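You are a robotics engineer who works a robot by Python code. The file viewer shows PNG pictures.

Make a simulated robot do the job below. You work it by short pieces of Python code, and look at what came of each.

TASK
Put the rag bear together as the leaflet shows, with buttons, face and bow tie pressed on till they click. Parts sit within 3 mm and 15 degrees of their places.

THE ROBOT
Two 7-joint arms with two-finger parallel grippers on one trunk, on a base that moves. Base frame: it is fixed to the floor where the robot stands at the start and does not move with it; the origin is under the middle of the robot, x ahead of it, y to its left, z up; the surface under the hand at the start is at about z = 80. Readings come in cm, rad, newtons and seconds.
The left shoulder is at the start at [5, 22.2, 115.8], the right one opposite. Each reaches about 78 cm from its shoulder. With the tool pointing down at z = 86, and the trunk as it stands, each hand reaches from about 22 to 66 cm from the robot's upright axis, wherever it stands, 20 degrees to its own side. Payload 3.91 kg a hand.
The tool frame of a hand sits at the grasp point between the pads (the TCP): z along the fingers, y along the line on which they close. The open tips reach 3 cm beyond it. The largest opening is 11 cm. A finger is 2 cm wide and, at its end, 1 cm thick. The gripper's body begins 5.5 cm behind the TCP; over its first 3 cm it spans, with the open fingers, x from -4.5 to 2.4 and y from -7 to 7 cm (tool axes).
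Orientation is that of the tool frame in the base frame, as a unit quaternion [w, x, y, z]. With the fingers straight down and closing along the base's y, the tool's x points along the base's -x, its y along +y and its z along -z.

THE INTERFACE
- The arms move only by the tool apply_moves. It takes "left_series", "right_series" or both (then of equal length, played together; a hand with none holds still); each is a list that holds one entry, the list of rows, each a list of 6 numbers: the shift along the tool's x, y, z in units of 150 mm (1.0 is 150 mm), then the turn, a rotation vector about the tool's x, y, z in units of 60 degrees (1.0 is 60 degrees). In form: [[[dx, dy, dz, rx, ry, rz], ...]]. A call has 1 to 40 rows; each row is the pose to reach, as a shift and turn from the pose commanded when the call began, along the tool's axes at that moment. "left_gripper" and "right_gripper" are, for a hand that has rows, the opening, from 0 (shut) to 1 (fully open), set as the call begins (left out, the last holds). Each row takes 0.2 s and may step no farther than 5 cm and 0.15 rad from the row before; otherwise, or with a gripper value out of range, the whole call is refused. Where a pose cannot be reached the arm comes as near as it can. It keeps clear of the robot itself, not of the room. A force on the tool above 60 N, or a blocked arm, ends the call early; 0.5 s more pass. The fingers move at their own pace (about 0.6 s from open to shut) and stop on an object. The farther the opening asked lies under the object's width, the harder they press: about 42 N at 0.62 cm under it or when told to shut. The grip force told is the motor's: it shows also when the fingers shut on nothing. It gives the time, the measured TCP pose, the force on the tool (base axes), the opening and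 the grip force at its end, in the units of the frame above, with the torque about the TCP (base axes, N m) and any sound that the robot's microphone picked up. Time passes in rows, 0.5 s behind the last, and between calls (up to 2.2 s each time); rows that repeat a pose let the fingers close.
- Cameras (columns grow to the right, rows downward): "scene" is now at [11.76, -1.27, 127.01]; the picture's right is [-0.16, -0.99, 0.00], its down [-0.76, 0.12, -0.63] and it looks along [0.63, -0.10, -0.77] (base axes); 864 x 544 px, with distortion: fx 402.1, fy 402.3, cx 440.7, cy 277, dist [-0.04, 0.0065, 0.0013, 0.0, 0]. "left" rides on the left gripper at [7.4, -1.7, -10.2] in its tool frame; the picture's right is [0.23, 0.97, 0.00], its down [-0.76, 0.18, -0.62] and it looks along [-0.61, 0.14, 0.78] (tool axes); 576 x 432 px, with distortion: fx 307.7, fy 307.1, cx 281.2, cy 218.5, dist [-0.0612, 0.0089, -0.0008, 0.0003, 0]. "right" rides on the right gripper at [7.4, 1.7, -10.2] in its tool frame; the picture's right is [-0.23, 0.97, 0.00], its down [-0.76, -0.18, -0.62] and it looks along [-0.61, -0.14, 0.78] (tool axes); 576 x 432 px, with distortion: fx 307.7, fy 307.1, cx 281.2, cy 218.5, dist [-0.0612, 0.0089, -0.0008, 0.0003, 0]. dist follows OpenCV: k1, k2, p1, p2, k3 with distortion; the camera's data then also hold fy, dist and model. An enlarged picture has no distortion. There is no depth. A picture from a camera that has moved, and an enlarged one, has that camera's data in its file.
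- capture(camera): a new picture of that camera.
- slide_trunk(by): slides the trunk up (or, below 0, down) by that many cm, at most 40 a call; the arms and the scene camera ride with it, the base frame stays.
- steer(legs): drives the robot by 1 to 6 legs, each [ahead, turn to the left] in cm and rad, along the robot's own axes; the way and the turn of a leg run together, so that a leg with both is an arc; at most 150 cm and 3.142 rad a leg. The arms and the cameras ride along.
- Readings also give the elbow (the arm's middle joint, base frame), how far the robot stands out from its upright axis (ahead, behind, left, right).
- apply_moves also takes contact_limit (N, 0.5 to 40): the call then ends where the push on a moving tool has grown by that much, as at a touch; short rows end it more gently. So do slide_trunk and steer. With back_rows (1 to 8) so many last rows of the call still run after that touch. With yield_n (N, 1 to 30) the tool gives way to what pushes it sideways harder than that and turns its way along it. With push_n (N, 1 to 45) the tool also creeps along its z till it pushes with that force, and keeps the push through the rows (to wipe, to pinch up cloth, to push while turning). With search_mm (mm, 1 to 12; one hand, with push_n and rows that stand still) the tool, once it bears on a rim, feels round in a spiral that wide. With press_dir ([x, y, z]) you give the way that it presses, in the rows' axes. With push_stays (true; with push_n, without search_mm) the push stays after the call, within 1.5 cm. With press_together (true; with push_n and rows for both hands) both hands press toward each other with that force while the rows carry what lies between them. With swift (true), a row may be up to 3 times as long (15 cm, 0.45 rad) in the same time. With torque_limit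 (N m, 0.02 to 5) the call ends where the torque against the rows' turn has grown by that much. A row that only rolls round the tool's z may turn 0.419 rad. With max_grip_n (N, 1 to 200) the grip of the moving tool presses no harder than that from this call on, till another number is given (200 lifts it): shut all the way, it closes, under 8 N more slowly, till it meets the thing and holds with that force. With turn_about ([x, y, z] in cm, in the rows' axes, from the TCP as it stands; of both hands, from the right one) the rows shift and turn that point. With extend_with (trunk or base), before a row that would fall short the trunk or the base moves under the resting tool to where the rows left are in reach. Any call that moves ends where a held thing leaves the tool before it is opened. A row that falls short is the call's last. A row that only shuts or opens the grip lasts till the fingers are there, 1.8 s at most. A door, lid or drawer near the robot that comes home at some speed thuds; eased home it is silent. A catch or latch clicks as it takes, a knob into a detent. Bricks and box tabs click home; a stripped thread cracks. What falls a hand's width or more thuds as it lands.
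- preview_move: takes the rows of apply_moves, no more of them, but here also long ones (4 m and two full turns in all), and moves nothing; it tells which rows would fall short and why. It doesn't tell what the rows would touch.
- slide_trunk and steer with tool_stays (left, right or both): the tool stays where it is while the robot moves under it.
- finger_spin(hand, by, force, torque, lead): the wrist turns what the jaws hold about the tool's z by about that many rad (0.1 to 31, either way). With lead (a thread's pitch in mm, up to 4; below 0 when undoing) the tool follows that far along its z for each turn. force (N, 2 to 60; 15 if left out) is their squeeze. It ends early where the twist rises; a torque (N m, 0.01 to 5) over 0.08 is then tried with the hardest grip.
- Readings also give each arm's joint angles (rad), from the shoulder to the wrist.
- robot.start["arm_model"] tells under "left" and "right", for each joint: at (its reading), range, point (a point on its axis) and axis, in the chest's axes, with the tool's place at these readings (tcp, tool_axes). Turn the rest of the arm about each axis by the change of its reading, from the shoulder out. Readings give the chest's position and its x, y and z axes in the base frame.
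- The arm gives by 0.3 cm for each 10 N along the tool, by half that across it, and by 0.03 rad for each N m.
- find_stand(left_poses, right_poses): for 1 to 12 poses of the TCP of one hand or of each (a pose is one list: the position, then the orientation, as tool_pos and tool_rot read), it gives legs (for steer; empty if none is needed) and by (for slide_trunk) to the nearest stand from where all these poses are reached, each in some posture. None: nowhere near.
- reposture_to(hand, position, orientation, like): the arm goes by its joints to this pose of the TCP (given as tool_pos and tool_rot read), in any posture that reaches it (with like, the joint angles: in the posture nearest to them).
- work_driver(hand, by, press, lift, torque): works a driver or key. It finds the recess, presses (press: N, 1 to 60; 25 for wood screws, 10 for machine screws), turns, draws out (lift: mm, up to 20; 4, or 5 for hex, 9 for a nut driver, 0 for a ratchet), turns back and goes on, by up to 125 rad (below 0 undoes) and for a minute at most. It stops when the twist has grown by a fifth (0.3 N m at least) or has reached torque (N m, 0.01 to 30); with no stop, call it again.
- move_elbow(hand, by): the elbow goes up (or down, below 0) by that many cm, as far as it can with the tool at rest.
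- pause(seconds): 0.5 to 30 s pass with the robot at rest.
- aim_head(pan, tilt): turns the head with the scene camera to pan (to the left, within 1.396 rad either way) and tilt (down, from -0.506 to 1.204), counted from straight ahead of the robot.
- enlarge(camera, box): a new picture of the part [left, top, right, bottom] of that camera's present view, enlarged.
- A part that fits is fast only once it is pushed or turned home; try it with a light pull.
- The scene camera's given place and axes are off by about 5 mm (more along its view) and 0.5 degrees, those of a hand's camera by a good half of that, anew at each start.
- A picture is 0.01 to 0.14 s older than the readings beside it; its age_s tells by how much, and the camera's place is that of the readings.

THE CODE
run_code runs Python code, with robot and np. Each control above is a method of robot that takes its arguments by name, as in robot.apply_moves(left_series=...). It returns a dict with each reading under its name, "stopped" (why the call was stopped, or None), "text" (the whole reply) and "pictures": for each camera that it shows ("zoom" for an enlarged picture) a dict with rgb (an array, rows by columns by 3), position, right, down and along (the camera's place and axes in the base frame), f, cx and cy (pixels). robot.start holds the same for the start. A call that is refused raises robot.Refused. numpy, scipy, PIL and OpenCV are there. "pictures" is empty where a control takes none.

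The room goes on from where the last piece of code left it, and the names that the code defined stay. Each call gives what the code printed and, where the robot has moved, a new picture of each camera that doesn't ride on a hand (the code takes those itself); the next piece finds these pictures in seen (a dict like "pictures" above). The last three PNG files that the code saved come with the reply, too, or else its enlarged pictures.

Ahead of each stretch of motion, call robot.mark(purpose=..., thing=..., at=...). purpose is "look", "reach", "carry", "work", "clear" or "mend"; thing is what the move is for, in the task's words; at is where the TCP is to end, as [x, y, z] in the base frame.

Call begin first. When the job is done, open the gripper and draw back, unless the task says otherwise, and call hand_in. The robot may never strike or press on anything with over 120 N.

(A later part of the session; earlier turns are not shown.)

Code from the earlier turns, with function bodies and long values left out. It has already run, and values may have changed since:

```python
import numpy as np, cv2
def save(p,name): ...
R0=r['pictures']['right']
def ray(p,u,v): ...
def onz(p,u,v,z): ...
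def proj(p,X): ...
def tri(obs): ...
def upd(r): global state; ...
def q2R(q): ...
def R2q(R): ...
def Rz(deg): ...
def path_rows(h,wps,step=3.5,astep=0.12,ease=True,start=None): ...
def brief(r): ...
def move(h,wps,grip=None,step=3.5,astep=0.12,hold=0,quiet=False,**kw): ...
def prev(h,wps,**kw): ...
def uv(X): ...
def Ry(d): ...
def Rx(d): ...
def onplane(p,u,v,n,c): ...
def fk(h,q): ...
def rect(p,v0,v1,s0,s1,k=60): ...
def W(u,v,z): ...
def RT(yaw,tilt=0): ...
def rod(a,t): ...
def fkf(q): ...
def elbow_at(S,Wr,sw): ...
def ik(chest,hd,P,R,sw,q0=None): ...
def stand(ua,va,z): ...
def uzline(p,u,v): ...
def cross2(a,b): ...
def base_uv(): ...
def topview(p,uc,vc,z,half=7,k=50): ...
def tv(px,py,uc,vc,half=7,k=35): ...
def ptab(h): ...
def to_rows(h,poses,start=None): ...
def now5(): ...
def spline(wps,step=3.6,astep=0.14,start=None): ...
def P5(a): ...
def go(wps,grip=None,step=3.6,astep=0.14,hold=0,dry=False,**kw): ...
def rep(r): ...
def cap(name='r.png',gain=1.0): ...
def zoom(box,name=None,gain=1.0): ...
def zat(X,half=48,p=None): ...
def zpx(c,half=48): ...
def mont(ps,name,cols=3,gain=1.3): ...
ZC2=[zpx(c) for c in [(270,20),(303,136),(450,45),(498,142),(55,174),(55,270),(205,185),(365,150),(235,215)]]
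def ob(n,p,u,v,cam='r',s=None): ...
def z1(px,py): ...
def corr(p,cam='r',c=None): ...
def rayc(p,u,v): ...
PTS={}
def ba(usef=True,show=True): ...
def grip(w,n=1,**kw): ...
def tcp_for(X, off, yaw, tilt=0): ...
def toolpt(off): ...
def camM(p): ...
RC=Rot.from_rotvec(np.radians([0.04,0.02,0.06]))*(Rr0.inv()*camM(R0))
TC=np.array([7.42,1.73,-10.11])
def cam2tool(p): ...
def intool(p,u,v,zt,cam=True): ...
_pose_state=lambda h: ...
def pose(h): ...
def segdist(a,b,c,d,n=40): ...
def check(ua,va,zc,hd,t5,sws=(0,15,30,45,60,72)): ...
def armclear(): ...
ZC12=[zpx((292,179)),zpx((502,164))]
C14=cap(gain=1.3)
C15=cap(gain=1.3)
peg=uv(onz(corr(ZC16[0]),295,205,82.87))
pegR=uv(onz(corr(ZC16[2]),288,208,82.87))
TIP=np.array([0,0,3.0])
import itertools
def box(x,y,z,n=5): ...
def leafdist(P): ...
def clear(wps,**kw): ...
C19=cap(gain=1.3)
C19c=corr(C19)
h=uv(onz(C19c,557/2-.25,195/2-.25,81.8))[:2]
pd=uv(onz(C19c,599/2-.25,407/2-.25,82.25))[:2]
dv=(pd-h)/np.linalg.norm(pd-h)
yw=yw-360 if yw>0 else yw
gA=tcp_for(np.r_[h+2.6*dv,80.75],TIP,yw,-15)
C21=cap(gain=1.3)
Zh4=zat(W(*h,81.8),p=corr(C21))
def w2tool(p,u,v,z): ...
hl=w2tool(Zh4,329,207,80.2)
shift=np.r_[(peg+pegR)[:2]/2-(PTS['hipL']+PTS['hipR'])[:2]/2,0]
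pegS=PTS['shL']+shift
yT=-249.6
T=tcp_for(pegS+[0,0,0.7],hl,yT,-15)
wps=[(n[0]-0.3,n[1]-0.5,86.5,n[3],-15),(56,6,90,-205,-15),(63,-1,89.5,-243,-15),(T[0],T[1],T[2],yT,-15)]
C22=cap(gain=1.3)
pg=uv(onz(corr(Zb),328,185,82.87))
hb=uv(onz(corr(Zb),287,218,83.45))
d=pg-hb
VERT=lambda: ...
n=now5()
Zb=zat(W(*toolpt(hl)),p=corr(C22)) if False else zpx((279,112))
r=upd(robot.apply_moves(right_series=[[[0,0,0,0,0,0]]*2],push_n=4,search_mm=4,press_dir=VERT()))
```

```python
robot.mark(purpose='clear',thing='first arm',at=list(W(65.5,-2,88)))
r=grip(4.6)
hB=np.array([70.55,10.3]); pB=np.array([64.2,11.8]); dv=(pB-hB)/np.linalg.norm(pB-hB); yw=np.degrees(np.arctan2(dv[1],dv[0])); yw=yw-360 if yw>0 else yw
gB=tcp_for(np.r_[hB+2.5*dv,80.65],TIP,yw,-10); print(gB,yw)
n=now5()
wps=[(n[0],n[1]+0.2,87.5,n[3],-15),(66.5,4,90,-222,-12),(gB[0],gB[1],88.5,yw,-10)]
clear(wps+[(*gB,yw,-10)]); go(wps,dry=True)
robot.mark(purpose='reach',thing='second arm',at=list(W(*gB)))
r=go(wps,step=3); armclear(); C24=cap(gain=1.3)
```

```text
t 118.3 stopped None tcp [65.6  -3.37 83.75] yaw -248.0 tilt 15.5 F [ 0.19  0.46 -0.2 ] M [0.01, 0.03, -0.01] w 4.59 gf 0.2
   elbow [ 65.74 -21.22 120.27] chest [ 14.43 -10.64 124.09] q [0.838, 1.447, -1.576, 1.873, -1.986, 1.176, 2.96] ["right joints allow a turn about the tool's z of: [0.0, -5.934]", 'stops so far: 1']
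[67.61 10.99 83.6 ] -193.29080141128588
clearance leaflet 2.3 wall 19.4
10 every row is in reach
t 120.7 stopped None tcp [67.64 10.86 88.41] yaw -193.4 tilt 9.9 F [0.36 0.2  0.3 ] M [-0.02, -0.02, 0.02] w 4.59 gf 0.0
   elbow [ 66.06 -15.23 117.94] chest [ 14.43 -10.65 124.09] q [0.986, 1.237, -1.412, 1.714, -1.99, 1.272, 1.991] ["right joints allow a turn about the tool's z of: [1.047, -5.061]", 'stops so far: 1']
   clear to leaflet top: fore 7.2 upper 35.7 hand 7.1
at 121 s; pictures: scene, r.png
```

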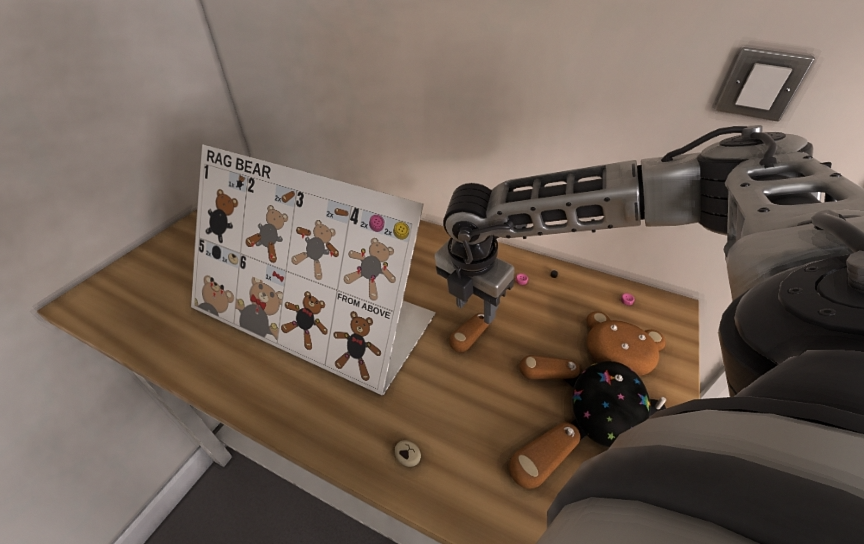

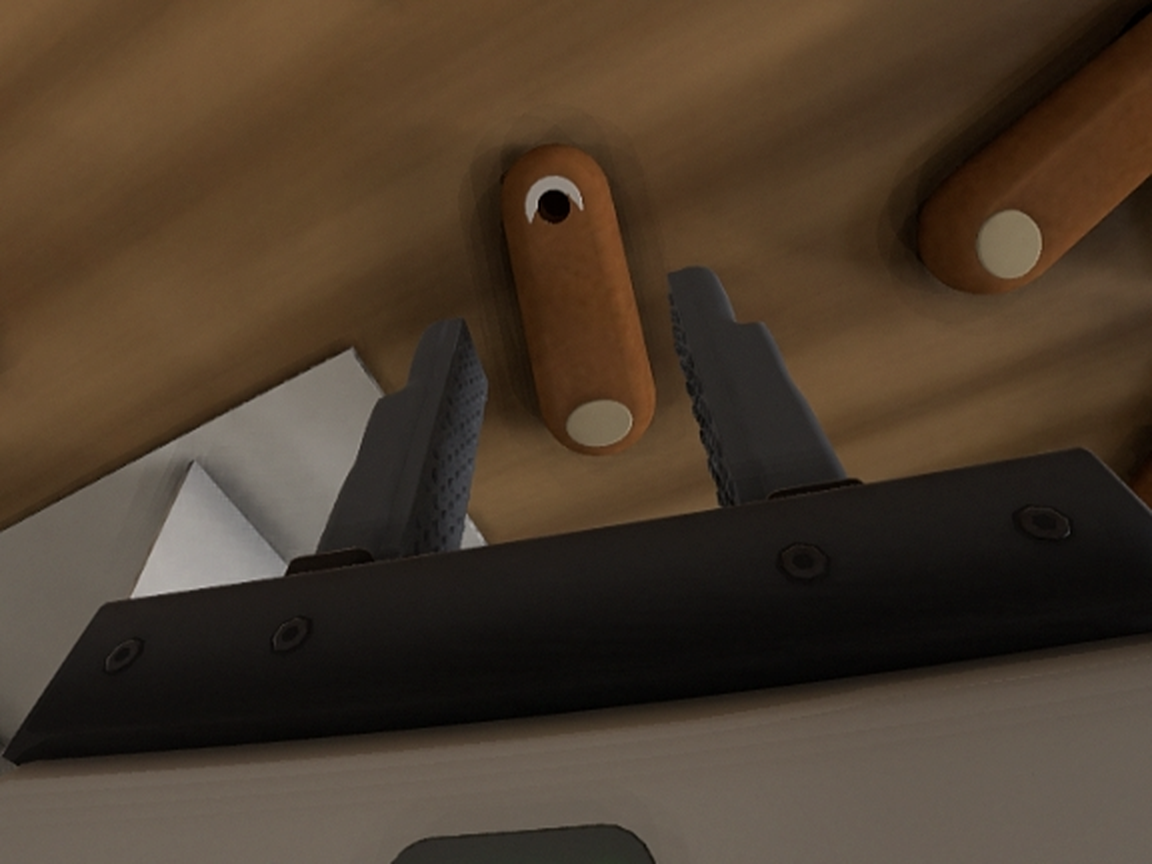

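```python
C24c=corr(C24)
h=uv(onz(C24c,554/2-.25,206/2-.25,81.8))[:2]; pd=uv(onz(C24c,599/2-.25,423/2-.25,82.25))[:2]; dv=(pd-h)/np.linalg.norm(pd-h); yw=np.degrees(np.arctan2(dv[1],dv[0])); yw=yw-360 if yw>0 else yw
gB=tcp_for(np.r_[h+2.5*dv,80.68],TIP,yw,-10); print(h,pd,gB,yw)
r=go([(gB[0],gB[1],gB[2],yw,-10)],step=0.6,contact_limit=6)
if not r['stopped']: r=grip(0,max_grip_n=35)
C25=cap(None); Zh5=zpx((279,112)); mont([Zh5],'z1.png',cols=1,gain=1.6)
Zs2=robot.enlarge(camera='scene',box=[540,320,700,450])['pictures']['zoom']; save(Zs2,'z2.png')
```

```text
[70.58 10.18] [64.19 11.75] [67.65 10.9  83.63] -193.771646603571
t 123.3 stopped None tcp [67.55 11.01 83.7 ] yaw -193.6 tilt 9.8 F [-0.52 -0.76  0.2 ] M [-0.01, 0.0, 0.02] w 4.59 gf 0.1
   elbow [ 65.64 -13.46 116.36] chest [ 14.32 -10.77 124.02] q [0.951, 1.169, -1.494, 1.611, -2.028, 1.155, 2.009] ["right joints allow a turn about the tool's z of: [1.047, -5.061]", 'stops so far: 1']
t 124.1 stopped None tcp [67.57 10.93 83.86] yaw -194.0 tilt 9.9 F [ 0.62 -0.77  1.1 ] M [0.0, 0.01, 0.02] w 3.23 gf 33.1
   elbow [ 65.64 -13.46 116.36] chest [ 14.33 -10.77 124.02] q [0.949, 1.169, -1.492, 1.611, -2.028, 1.157, 2.016] ["right joints allow a turn about the tool's z of: [1.047, -5.061]", 'stops so far: 1']
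at 124 s; pictures: scene, z1.png, z2.png
```

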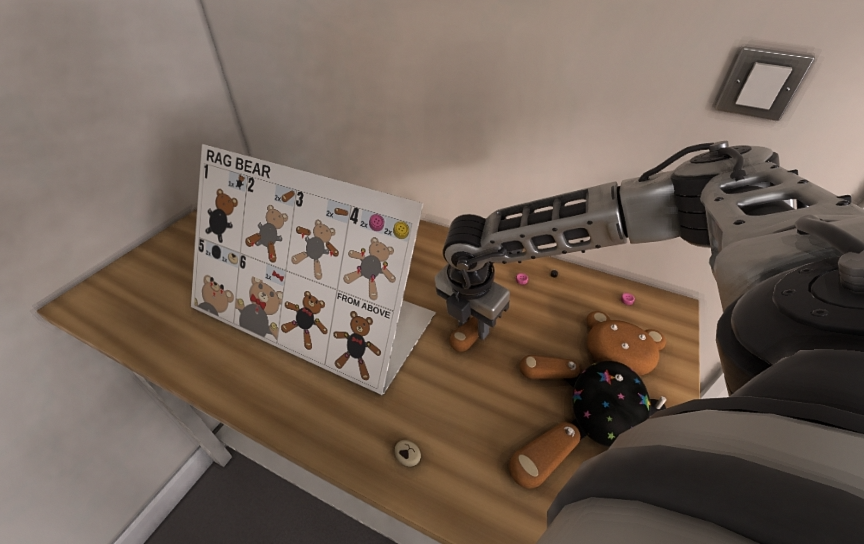

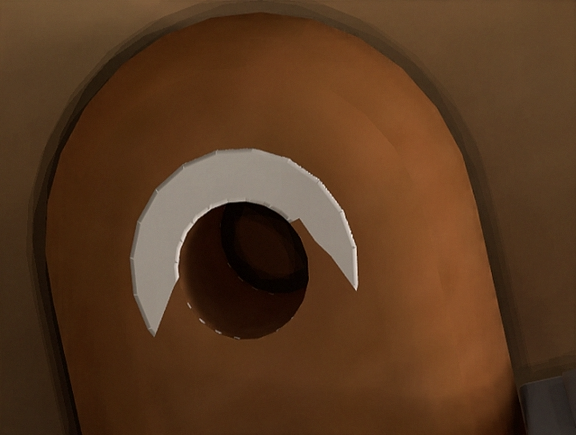

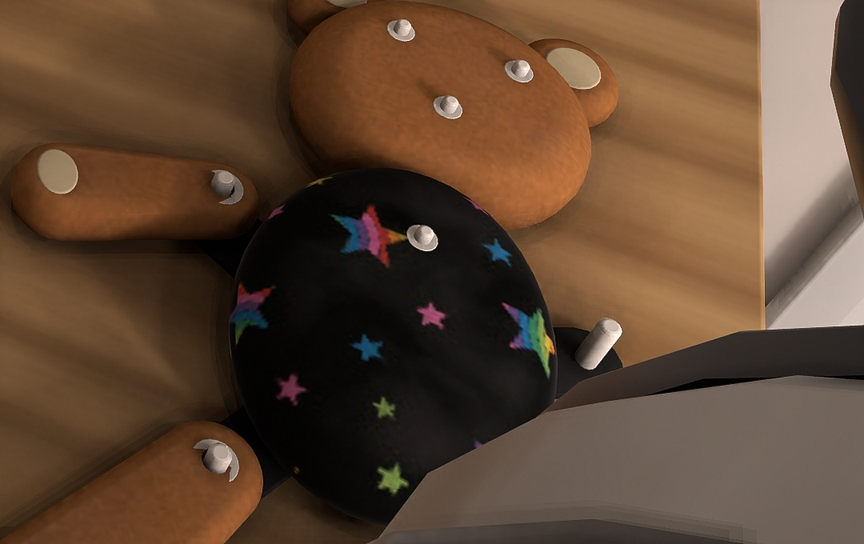

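```python
Zs2c=corr(Zs2,'s'); B={}
for n_,(u,v,z) in dict(shL=(226,176,82.87),shR=(611,325,82.87),hipL=(219,452,82.87),tieS=(426,230,84.86),muzS=(451,100,84.72),eyeL=(404,23,84.77),eyeR=(522,65,84.77)).items(): B[n_]=uv(onz(Zs2c,u,v,z)); print(n_,B[n_])
axis=np.degrees(np.arctan2(*(B['shL']-B['shR'])[1::-1]))-90; print('axis',axis,np.degrees(np.arctan2(*(B['muzS']-B['tieS'])[1::-1])))
zg=ptab('right')[0][2]-83.75
hl=w2tool(Zh5,279,232,80.2+zg); print(hl,uv(onz(corr(Zh5),243,270,81.8+zg)),uv(onz(corr(Zh5),279,232,80.2+zg)))
yT=-110+axis; T=tcp_for(B['shR']+[0,0,0.7],hl,yT,-10); print(T)
robot.mark(purpose='carry',thing='second arm',at=list(W(T[0],T[1],84)))
n=now5()
wps=[(n[0]+0.2,n[1]-0.5,87.5,n[3],-10),(68.5,1,91.5,-172,-10),(68,-16,91.5,-128,-10),(T[0]+0.1,T[1]+0.2,89,yT-1,-10),(T[0],T[1],T[2],yT,-10)]
clear(wps); go(wps,dry=True); r=go(wps,step=3.3,hold=1)
print('hole',toolpt(hl))
C26=cap(gain=1.3); Zb=zpx((279,112)); mont([Zb],'z1.png',cols=1,gain=1.6)
```

```text
shL [66.93 -6.51 82.87]
shR [ 66.56 -20.44  82.87]
hipL [55.58 -8.7  82.87]
tieS [ 66.15 -13.48  84.86]
muzS [ 72.88 -13.6   84.72]
eyeL [ 76.1  -11.36  84.77]
eyeR [ 75.91 -15.93  84.77]
axis -1.5278389507659114 -1.0067445387056848
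[2.27 0.16 4.  ] [70.46 10.22 81.91] [70.36 10.08 80.31]
[ 65.33 -23.11  87.11]
clearance leaflet 2.5 wall 17.3
14 every row is in reach
t 127.4 stopped None tcp [ 65.44 -23.09  87.07] yaw -111.6 tilt 9.8 F [-0.15  0.17 -0.4 ] M [0.0, 0.03, 0.01] w 3.2 gf 33.2
   elbow [ 58.1  -33.14 133.02] chest [ 14.31 -10.77 124.06] q [0.752, 2.094, -2.044, 2.009, -1.588, 0.161, -0.215] ["right joints allow a turn about the tool's z of: [6.283, -4.014]", 'stops so far: 1']
hole [ 66.68 -20.45  83.52]
at 127 s; pictures: scene, r.png, z1.png
```

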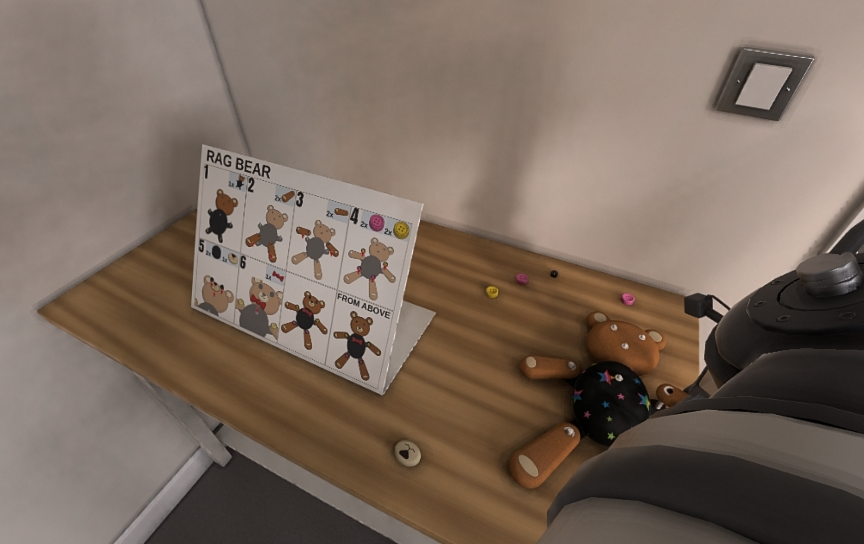

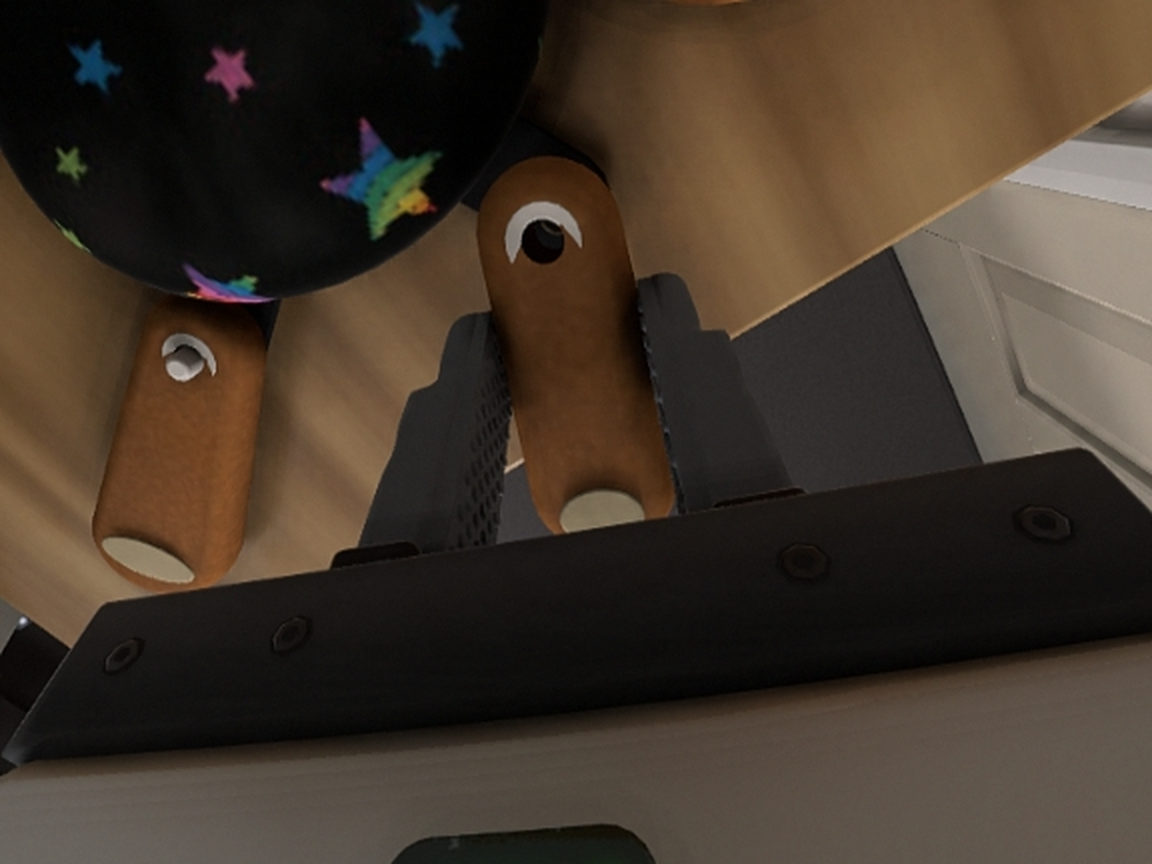

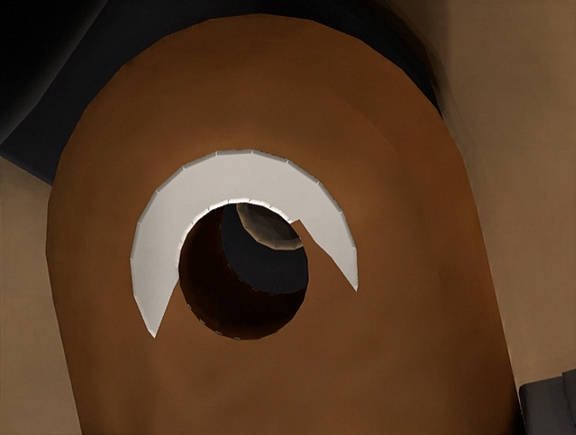

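```python
pg=uv(onz(corr(Zb),285,201,82.87)); hb=uv(onz(corr(Zb),279,232,83.52)); d=pg-hb; print(pg,hb,d)
n=now5(); x,y=n[0]+d[0],n[1]+d[1]
r=go([(x,y,n[2]-0.2,n[3],n[4]),(x,y,83.7,n[3],n[4])],step=0.3,contact_limit=4.5)
print('hole',toolpt(hl))
Zb=zpx((279,112)); mont([Zb],'z1.png',cols=1,gain=1.6)
```

```text
[ 66.77 -20.35  82.87] [ 66.68 -20.45  83.52] [ 0.09  0.09 -0.65]
t 130.2 stopped stopped in row 11 (right hand): the force on the tool changed by as much as was asked; the commanded pose now lies on the row's line, as far along as the tool got tcp [ 65.48 -23.07  84.67] yaw -111.2 tilt 10.2 F [0.71 0.81 0.2 ] M [0.0, 0.04, 0.03] w 3.2 gf 33.1
   elbow [ 59.89 -32.13 131.34] chest [ 14.32 -10.77 124.06] q [0.752, 2.002, -2.096, 1.943, -1.639, 0.091, -0.15] ["right joints allow a turn about the tool's z of: [3.316, -4.014]", 'stops so far: 1', "stopped in row 11 (right hand): the force on the tool changed by as much as was asked; the commanded pose now lies on the row's line, as far along as the tool got"]
hole [ 66.69 -20.39  81.14]
at 130 s; pictures: scene, z1.png
```

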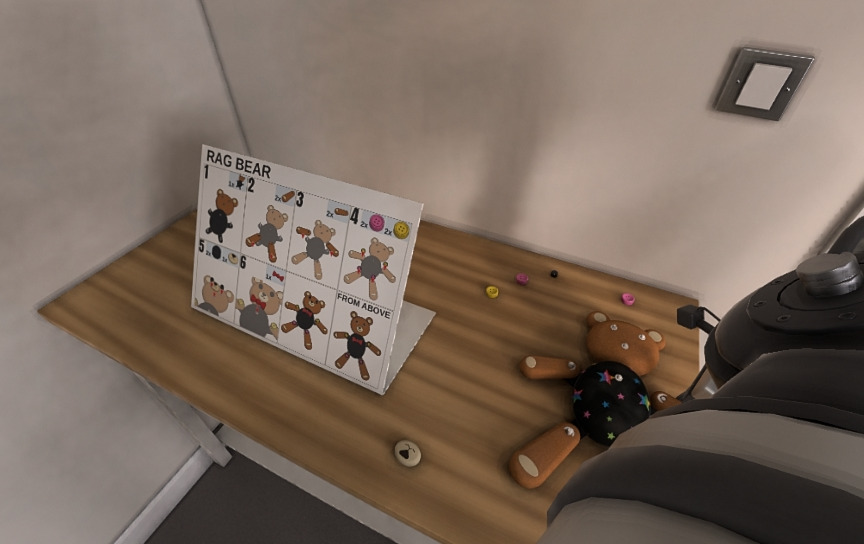

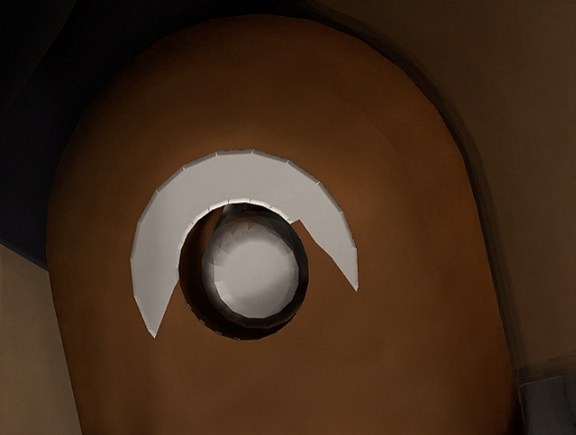

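```python
n=now5()
r=go([(n[0],n[1],83.85,n[3],n[4])],step=0.25,contact_limit=7)
print('hole',toolpt(hl))
C27=cap(gain=1.3)
```

```text
t 131.7 stopped stopped in row 5 (right hand): the force on the tool changed by as much as was asked; the commanded pose now lies on the row's line, as far along as the tool got tcp [ 65.53 -23.08  84.29] yaw -111.7 tilt 10.3 F [0.02 0.32 0.3 ] M [-0.02, -0.01, 0.04] w 3.2 gf 33.5
   elbow [ 59.97 -32.24 131.1 ] chest [ 14.54 -10.66 124.29] q [0.773, 1.991, -2.121, 1.932, -1.726, 0.082, -0.056] ["right joints allow a turn about the tool's z of: [3.316, -4.014]", 'stops so far: 1', "stopped in row 5 (right hand): the force on the tool changed by as much as was asked; the commanded pose now lies on the row's line, as far along as the tool got"]
hole [ 66.76 -20.39  80.77]
at 132 s; pictures: scene, r.png
```

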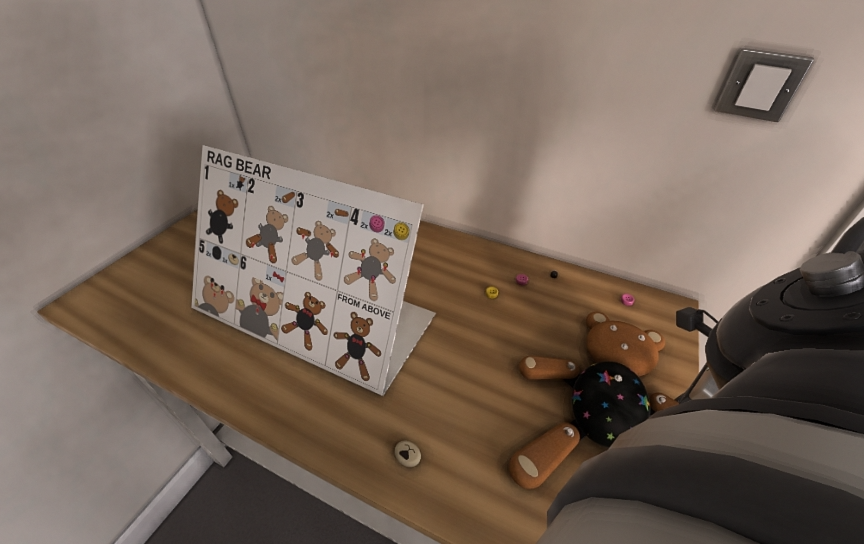

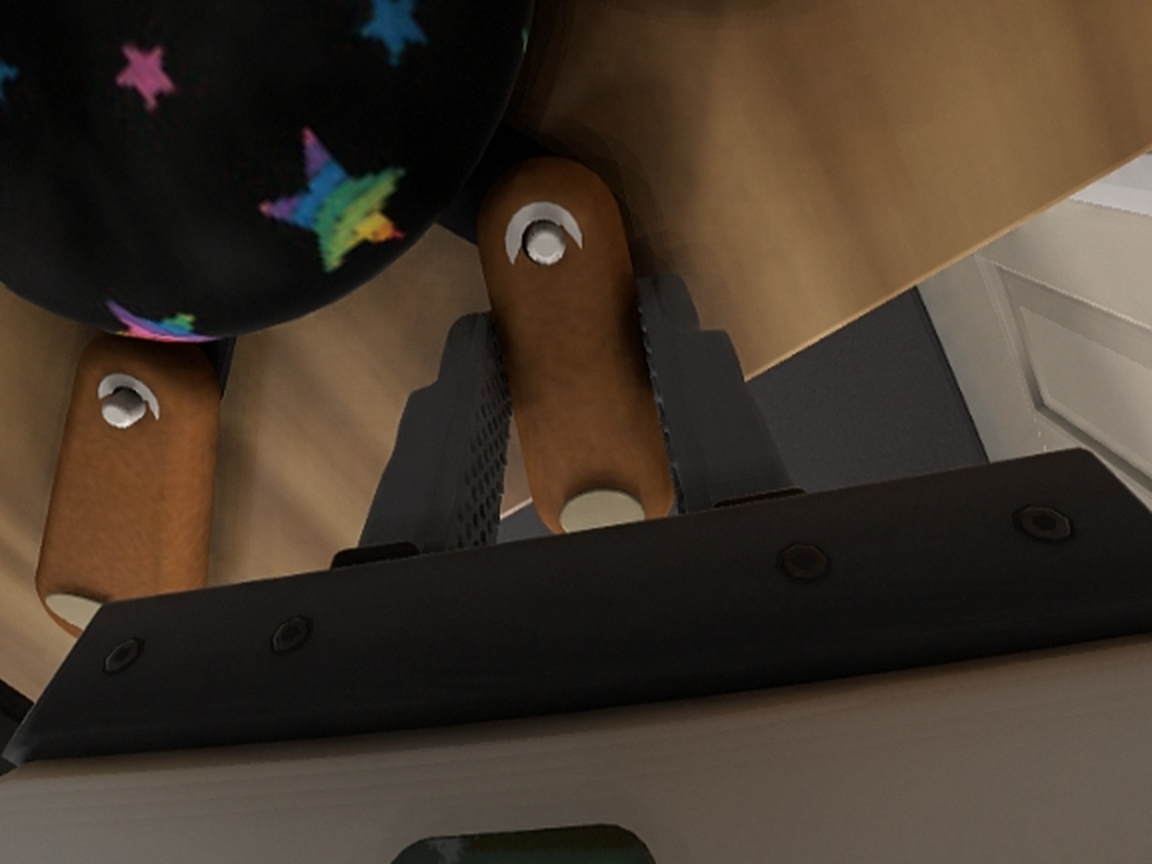

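```python
robot.mark(purpose='clear',thing='second arm',at=list(W(65.5,-23,88)))
r=grip(4.5)
n=now5()
pk2=uv(onz(corr(C15),941/2,5/2,80.8)); pk2b=uv(onz(corr(C14),843/2,379/2,80.8)); print(pk2,pk2b)
robot.mark(purpose='reach',thing='pink button',at=list(W(88.3,-13.2,83.3)))
wps=[(n[0],n[1]-0.2,88,n[3],-9),(71,-19,96,-95,-3),(78,-13,101,-95,0)]
go(wps,dry=True)
wps=[(n[0],n[1]-0.2,88,n[3],-9),(69,-20,96,-100,-3),(74,-19,101,-90,0)]
go(wps,dry=True)
print(proj(dict(R0,position=W(74,-19,101)+RT(-90).apply(TC),**dict(zip(('right','down','along'),(RT(-90)*RC).as_matrix().T))),[W(*B[k]) for k in B]+[W(65.2,-26.5,82),W(88.3,-13.2,81)]))
```

```text
t 133.0 stopped None tcp [ 65.51 -23.03  84.27] yaw -111.7 tilt 10.0 F [-0.53  0.06 -0.4 ] M [0.02, 0.02, 0.01] w 4.53 gf 0.2
   elbow [ 59.76 -32.59 130.63] chest [ 14.54 -10.66 124.3 ] q [0.824, 2.0, -2.145, 1.934, -1.791, 0.117, -0.007] ["right joints allow a turn about the tool's z of: [3.491, -4.014]", 'stops so far: 1']
[ 88.27 -13.18  80.8 ] [ 88.34 -12.93  80.8 ]
8 every row is in reach
7 every row is in reach
[[142.46 -65.56]
 [207.89 120.92]
 [ 29.11  16.81]
 [165.68  46.94]
 [250.05  24.47]
 [285.93 -23.14]
 [296.4   47.89]
 [218.05 173.42]
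 [442.85 -34.23]]
at 133 s; pictures: scene
```

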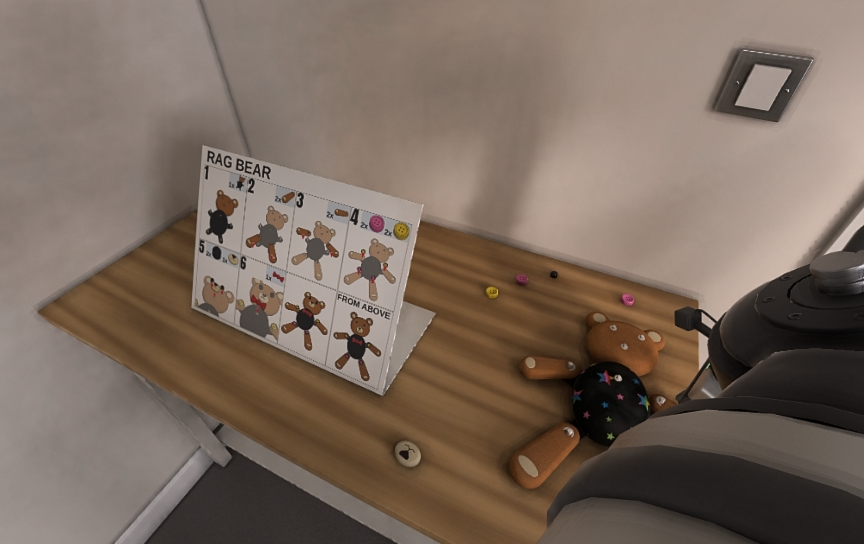

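```python
wps=[(n[0],n[1]-0.2,88,n[3],-9),(72,-19,93,-85,-3),(84,-14,92,-38,0),(88.2,-13.1,87.5,-25,0)]
clear(wps); go(wps+[(88.2,-13.1,83.3,-25,0)],dry=True)
r=go(wps,hold=1); C28=cap(gain=1.3)
Zk=zat(W(88.3,-13.1,80.8),p=corr(C28)); mont([Zk],'z1.png',cols=1)
```

```text
clearance leaflet 25.4 wall 2.6
15 every row is in reach
t 136.4 stopped None tcp [ 88.28 -13.28  87.51] yaw -25.0 tilt 0.2 F [0.9  0.14 0.2 ] M [0.03, 0.03, 0.0] w 4.53 gf 0.0
   elbow [ 65.51 -22.73 121.64] chest [ 14.55 -10.71 124.29] q [0.777, 1.501, -1.496, 0.901, -1.112, 0.997, -2.253] ["right joints allow a turn about the tool's z of: [5.236, -0.698]", 'stops so far: 1']
at 136 s; pictures: scene, r.png, z1.png
```

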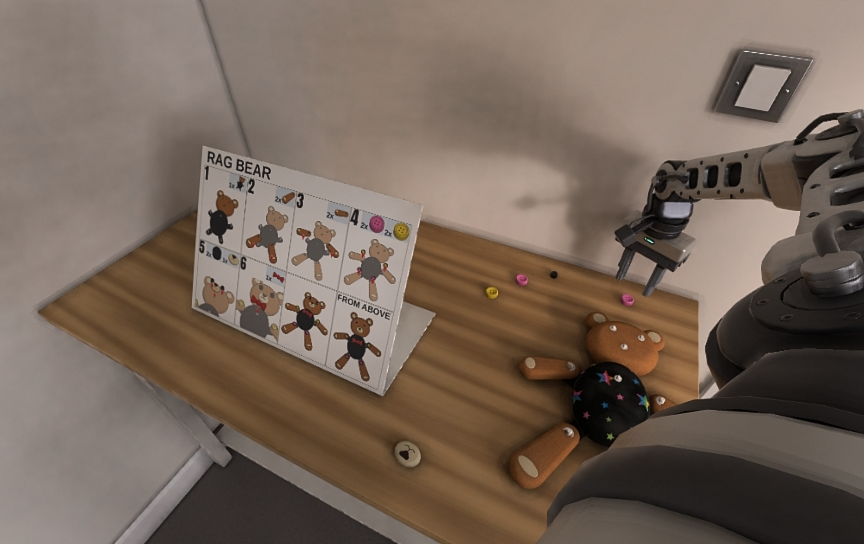

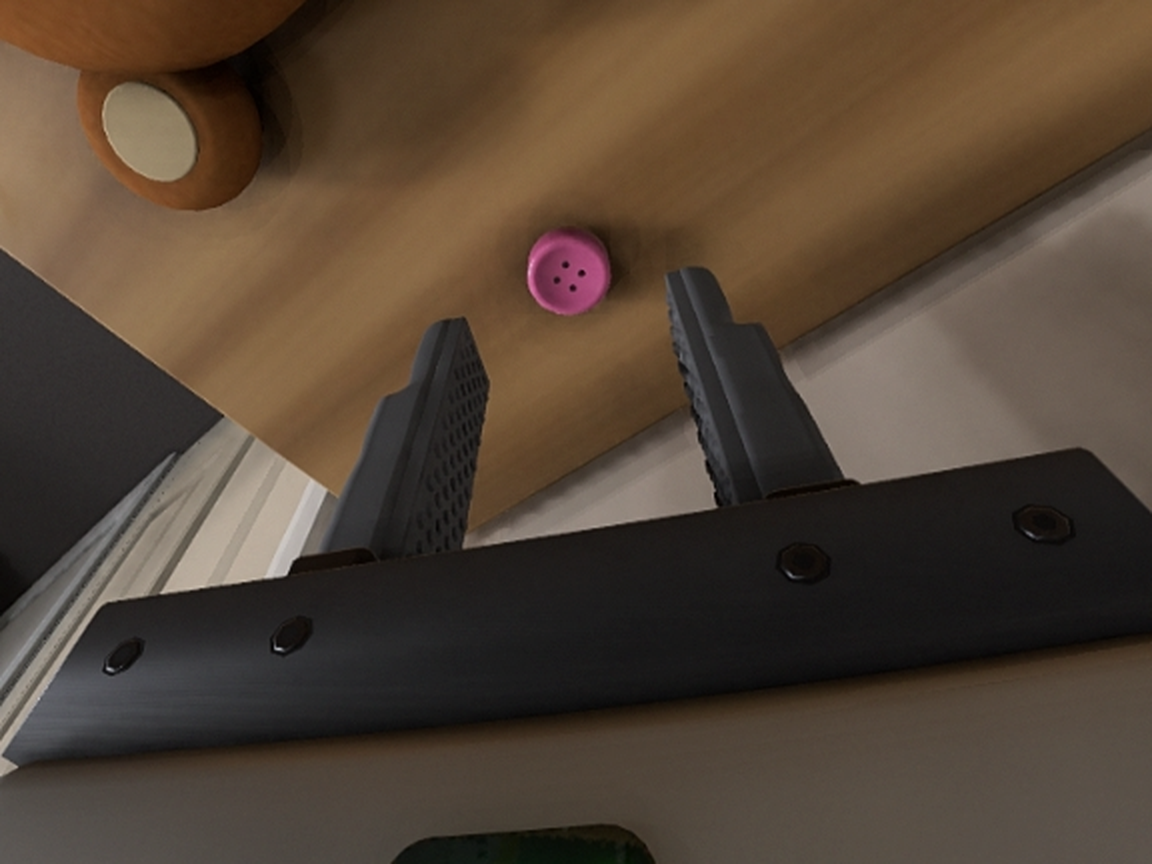

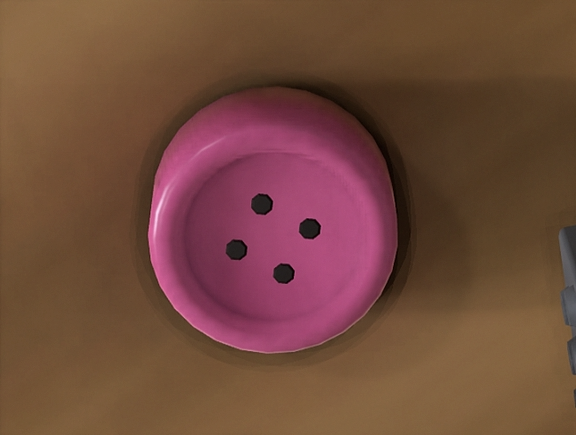

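```python
from scipy import ndimage as ndi
def holes(p,near=None,show=False):
    im=p['rgb'].astype(float); v=im.max(2); sat=v-im.min(2)
    loc=ndi.median_filter(v[::2,::2],size=31).repeat(2,0).repeat(2,1)[:v.shape[0],:v.shape[1]]
    m=ndi.binary_opening((v<0.62*loc),iterations=2); lab,k=ndi.label(m); C=[]
    for i,sl in enumerate(ndi.find_objects(lab)):
        a=(lab[sl]==i+1); hgt,wid=a.shape
        if 40<a.sum()<1300 and a.sum()>0.55*hgt*wid and 0.45<hgt/wid<2: 
            c=ndi.center_of_mass(a); C.append((c[1]+sl[1].start,c[0]+sl[0].start))
    C=np.array(C); best=None
    for cb in itertools.combinations(range(len(C)),4):
        Q=C[list(cb)]; s=np.linalg.norm(Q-Q.mean(0),axis=1).max()
        if best is None or s<best[0]: best=(s,Q)
    return best[1].mean(0),best[0]
c,s=holes(Zk); b=uv(onz(corr(Zk),*c,80.82)); print(c,s,b,'dia',np.linalg.norm(onz(Zk,149,232,80.8)-onz(Zk,398,225,80.8)))
r=go([(b[0],b[1],85,-25,0),(b[0],b[1],83.35,-25,0)],step=0.6,grip=3.6/11,contact_limit=4)
BC=(286,172)
Zpre=zpx(BC); c,s=holes(Zpre); print(uv(onz(corr(Zpre),*c,80.82)))
r=grip(0,max_grip_n=200)
Zh6=zpx(BC); c6,s=holes(Zh6); print(c6,s,w2tool(Zh6,*c6,80.82)); mont([Zpre,Zh6],'z1.png',cols=2)
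```

```text
[272.67 238.71] 38.25883754613277 [ 88.36 -13.35  80.82] dia 2.4166650257200644
t 138.7 stopped None tcp [ 88.28 -13.03  83.36] yaw -25.1 tilt 0.3 F [ 0.1   0.03 -0.9 ] M [0.02, 0.04, -0.03] w 3.56 gf 0.2
   elbow [ 65.61 -20.3  118.65] chest [ 14.54 -10.71 124.29] q [0.696, 1.382, -1.508, 0.754, -1.018, 0.941, -2.33] ["right joints allow a turn about the tool's z of: [5.411, -0.698]", 'stops so far: 1']
[ 87.28 -14.64  80.82]
t 139.4 stopped None tcp [ 88.3  -13.05  83.37] yaw -25.1 tilt 0.3 F [-0.28  0.65 -0.8 ] M [-0.02, 0.01, -0.01] w 2.25 gf 41.6
   elbow [ 65.61 -20.3  118.65] chest [ 14.54 -10.72 124.29] q [0.696, 1.382, -1.508, 0.752, -1.018, 0.941, -2.332] ["right joints allow a turn about the tool's z of: [5.411, -0.698]", 'stops so far: 1']
[129.08 403.89] 34.977974983000344 [-1.41 -1.61  2.55]
at 139 s; pictures: scene, z1.png
```

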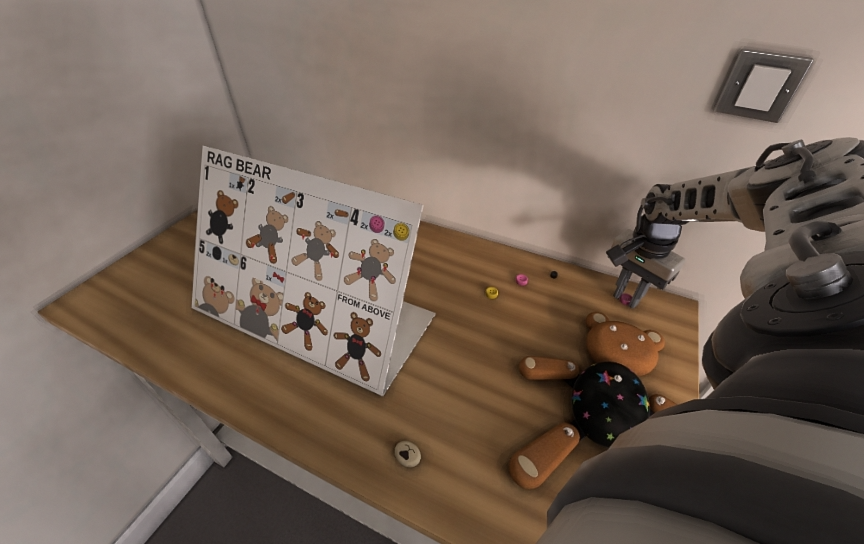

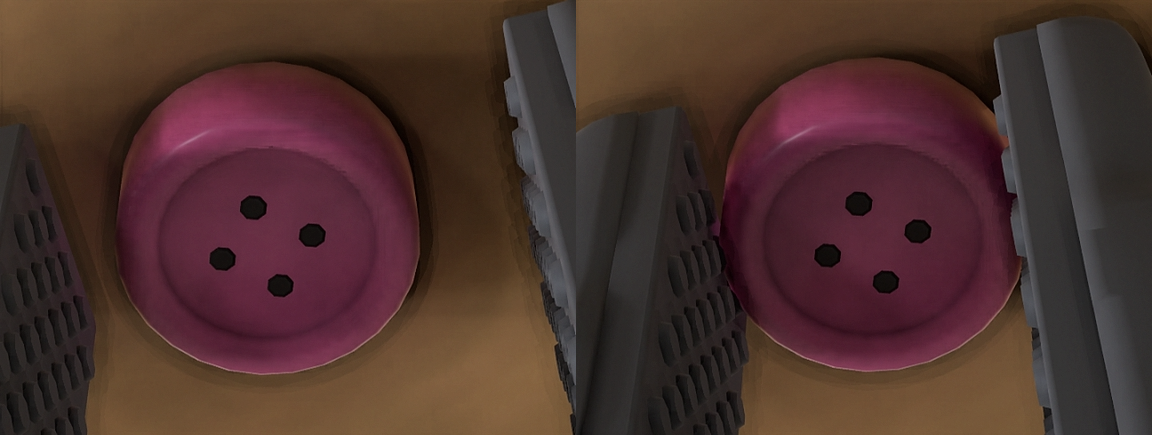

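```python
def holes(p,near=(290,235),rad=95,pts=False):
    im=p['rgb'].astype(float); v=im.max(2); yy,xx=np.mgrid[:v.shape[0],:v.shape[1]]; roi=np.hypot(xx-near[0],yy-near[1])<rad
    m=ndi.binary_opening((v<0.6*np.median(v[roi]))&roi,iterations=2); lab,k=ndi.label(m); C=[]
    for i,sl in enumerate(ndi.find_objects(lab)):
        a=(lab[sl]==i+1); hgt,wid=a.shape
        if 40<a.sum()<1300 and a.sum()>0.55*hgt*wid and 0.45<hgt/wid<2: 
            c=ndi.center_of_mass(a); C.append((c[1]+sl[1].start,c[0]+sl[0].start))
    C=np.array(C); best=None
    for cb in itertools.combinations(range(len(C)),4):
        Q=C[list(cb)]; s=np.linalg.norm(Q-Q.mean(0),axis=1).max()
        if best is None or s<best[0]: best=(s,Q)
    return best[1] if pts else best[1].mean(0)
def hsize(p,z,**k):
    Q=np.array([onz(corr(p),*q,z) for q in holes(p,pts=True,**k)]); return np.linalg.norm(Q-Q.mean(0),axis=1).mean()
for z in (80.5,80.8,81.1): print(z,round(hsize(Zk,z),4),round(hsize(Zpre,z),4),round(hsize(ZC2[2],z),4),round(hsize(ZC12[1],z),4),uv(onz(corr(Zk),*holes(Zk),z)),uv(onz(corr(Zpre),*holes(Zpre),z)))
c6=holes(Zh6); bt=w2tool(Zh6,*c6,80.85); print(c6,bt)
robot.mark(purpose='carry',thing='pink button',at=list(W(55.4,-17.7,85.4)))
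n=now5()
wps=[(n[0]-0.3,n[1],87.5,-25,0),(80,-14,91.5,-15,0),(68,-15.5,91.5,5,0),(60.6,-16.3,89.6,15,0)]
go(wps+[(55.4,-17.7,86.6,15,0),(55.4,-17.7,85,15,0)],dry=True)
r=go(wps,hold=1); C29=cap(gain=1.3)
ZC29=[zat(W(55.4,-17.7,82.87),p=corr(C29)),zpx(BC),zat(W(*B['hipL']),p=corr(C29)),zat(W(*B['shR']),p=corr(C29))]; mont(ZC29,'z1.png',cols=2)
```

```text
80.5 0.3763 0.3768 0.3728 0.3752 [ 88.47 -13.44  80.5 ] [ 88.51 -13.36  80.5 ]
80.8 0.3697 0.368 0.3678 0.3684 [ 88.37 -13.36  80.8 ] [ 88.38 -13.25  80.8 ]
81.1 0.363 0.3592 0.3629 0.3616 [ 88.26 -13.28  81.1 ] [ 88.24 -13.15  81.1 ]
[296.04 242.74] [-0.19  0.08  2.52]
13 every row is in reach
t 142.0 stopped None tcp [ 60.53 -16.43  89.38] yaw 15.0 tilt 0.5 F [ 0.34 -1.26 -0.1 ] M [0.02, 0.02, 0.01] w 2.25 gf 42.6
   elbow [ 59.63 -31.5  132.71] chest [ 14.47 -10.63 124.11] q [0.693, 2.046, -1.77, 2.271, -2.042, 0.574, -1.768] ["right joints allow a turn about the tool's z of: [5.236, -2.269]", 'stops so far: 1']
at 142 s; pictures: scene, r.png, z1.png
```

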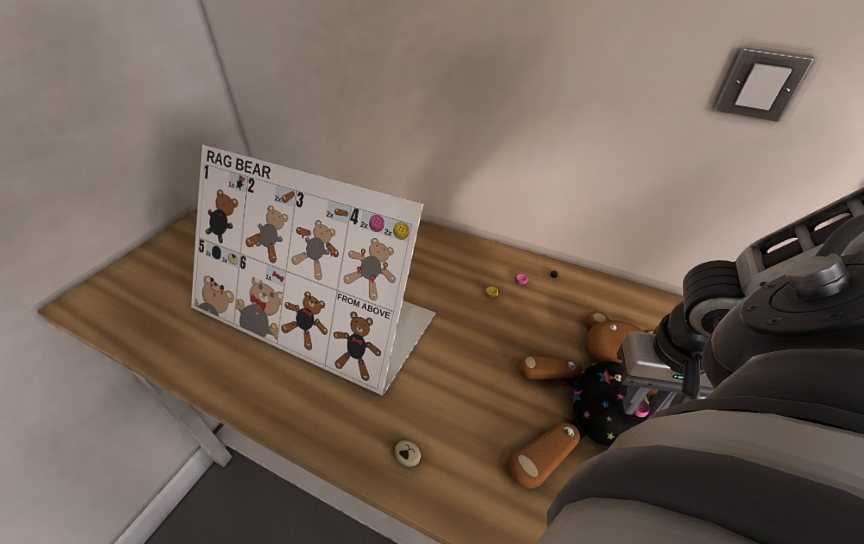

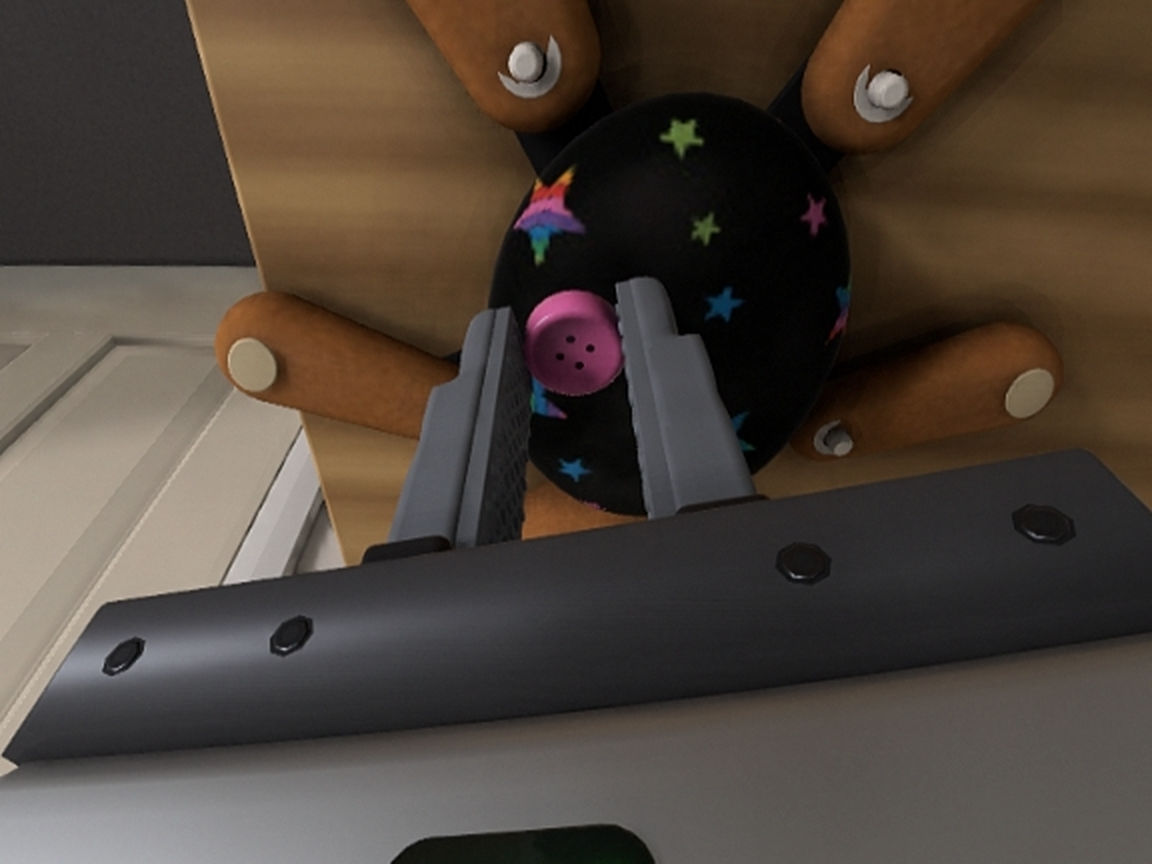

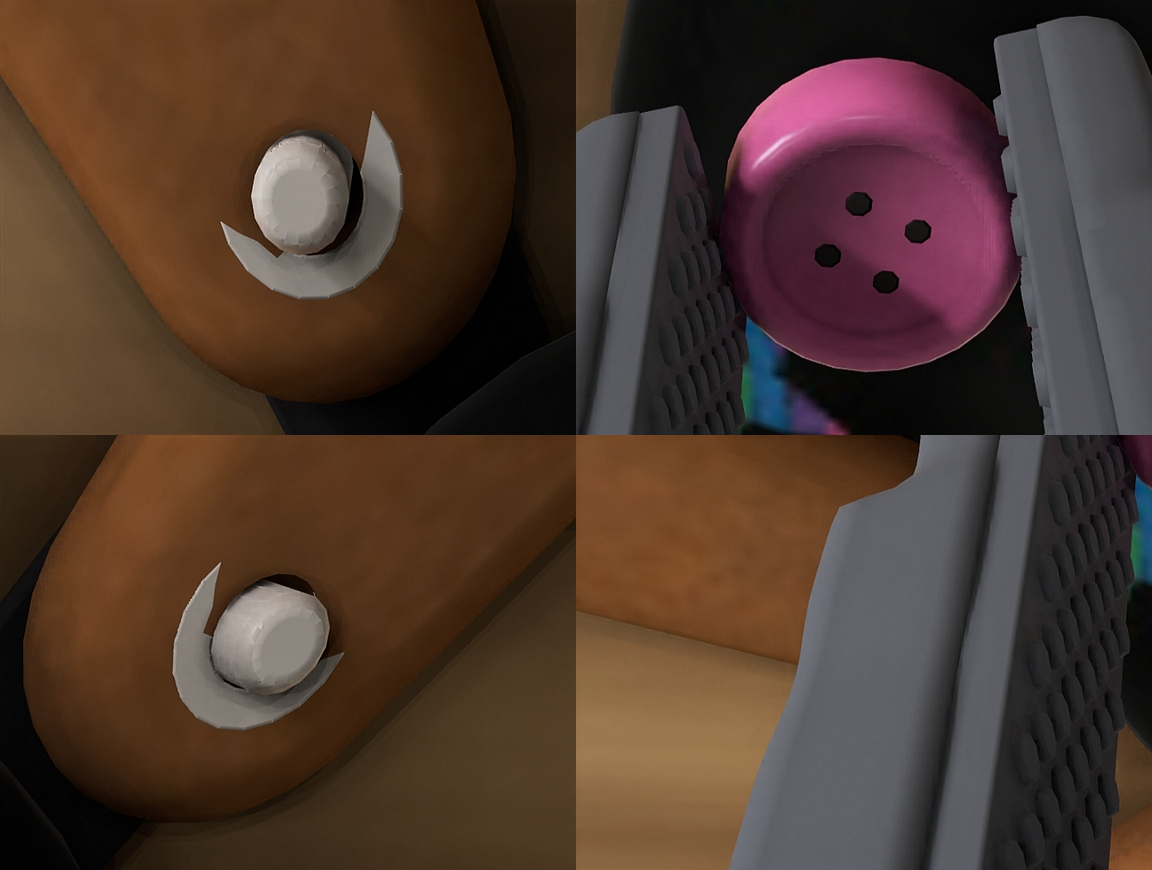

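```python
pg=uv(onz(corr(ZC29[0]),297,199,82.87)); B['hipR']=pg; B['hipL']=uv(onz(corr(ZC29[2]),287,211,82.87)); print(pg,B['hipL'])
bt=np.array([-0.20,0.08,3.2])
T=tcp_for(pg+[0,0,0.5],bt,15); print(T)
r=go([(56.6,-17.4,87.6,15,0),(T[0],T[1],T[2],15,0)],step=2.0,hold=1)
e=pg-toolpt(bt); print('off',e)
n=now5(); x,y=n[0]+0.8*e[0],n[1]+0.8*e[1]
r=go([(x,y,n[2]-0.1,15,0),(x,y,85.0,15,0)],step=0.2,contact_limit=4)
print('button bottom',toolpt(bt),'off',pg-toolpt(bt))
Zb=zpx(BC,72); mont([Zb],'z1.png',cols=1)
```

```text
[ 55.31 -17.64  82.87] [55.49 -8.67 82.87]
[ 55.14 -17.77  86.57]
t 143.6 stopped None tcp [ 55.38 -17.97  86.72] yaw 15.0 tilt 0.3 F [0.17 0.15 0.  ] M [-0.01, 0.01, 0.04] w 2.25 gf 41.8
   elbow [ 60.42 -31.59 130.5 ] chest [ 14.48 -10.64 124.11] q [0.78, 1.974, -2.026, 2.351, -2.464, 0.59, -1.414] ["right joints allow a turn about the tool's z of: [5.061, -2.094]", 'stops so far: 1']
off [-0.25  0.23 -0.65]
t 146.1 stopped stopped in row 10 (right hand): the force on the tool changed by as much as was asked; the commanded pose now lies on the row's line, as far along as the tool got tcp [ 55.23 -17.7   85.61] yaw 15.0 tilt 0.2 F [ 1.61 -0.6   2.6 ] M [-0.03, 0.0, -0.01] w 2.25 gf 42.2
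   elbow [ 60.95 -31.29 129.3 ] chest [ 14.48 -10.62 124.11] q [0.803, 1.925, -2.065, 2.327, -2.515, 0.593, -1.354] ["right joints allow a turn about the tool's z of: [5.061, -2.094]", 'heard: snap', 'stops so far: 1', "stopped in row 10 (right hand): the force on the tool changed by as much as was asked; the commanded pose now lies on the row's line, as far along as the tool got"]
button bottom [ 55.41 -17.58  82.41] off [-0.1  -0.05  0.46]
at 146 s; pictures: scene, z1.png
```

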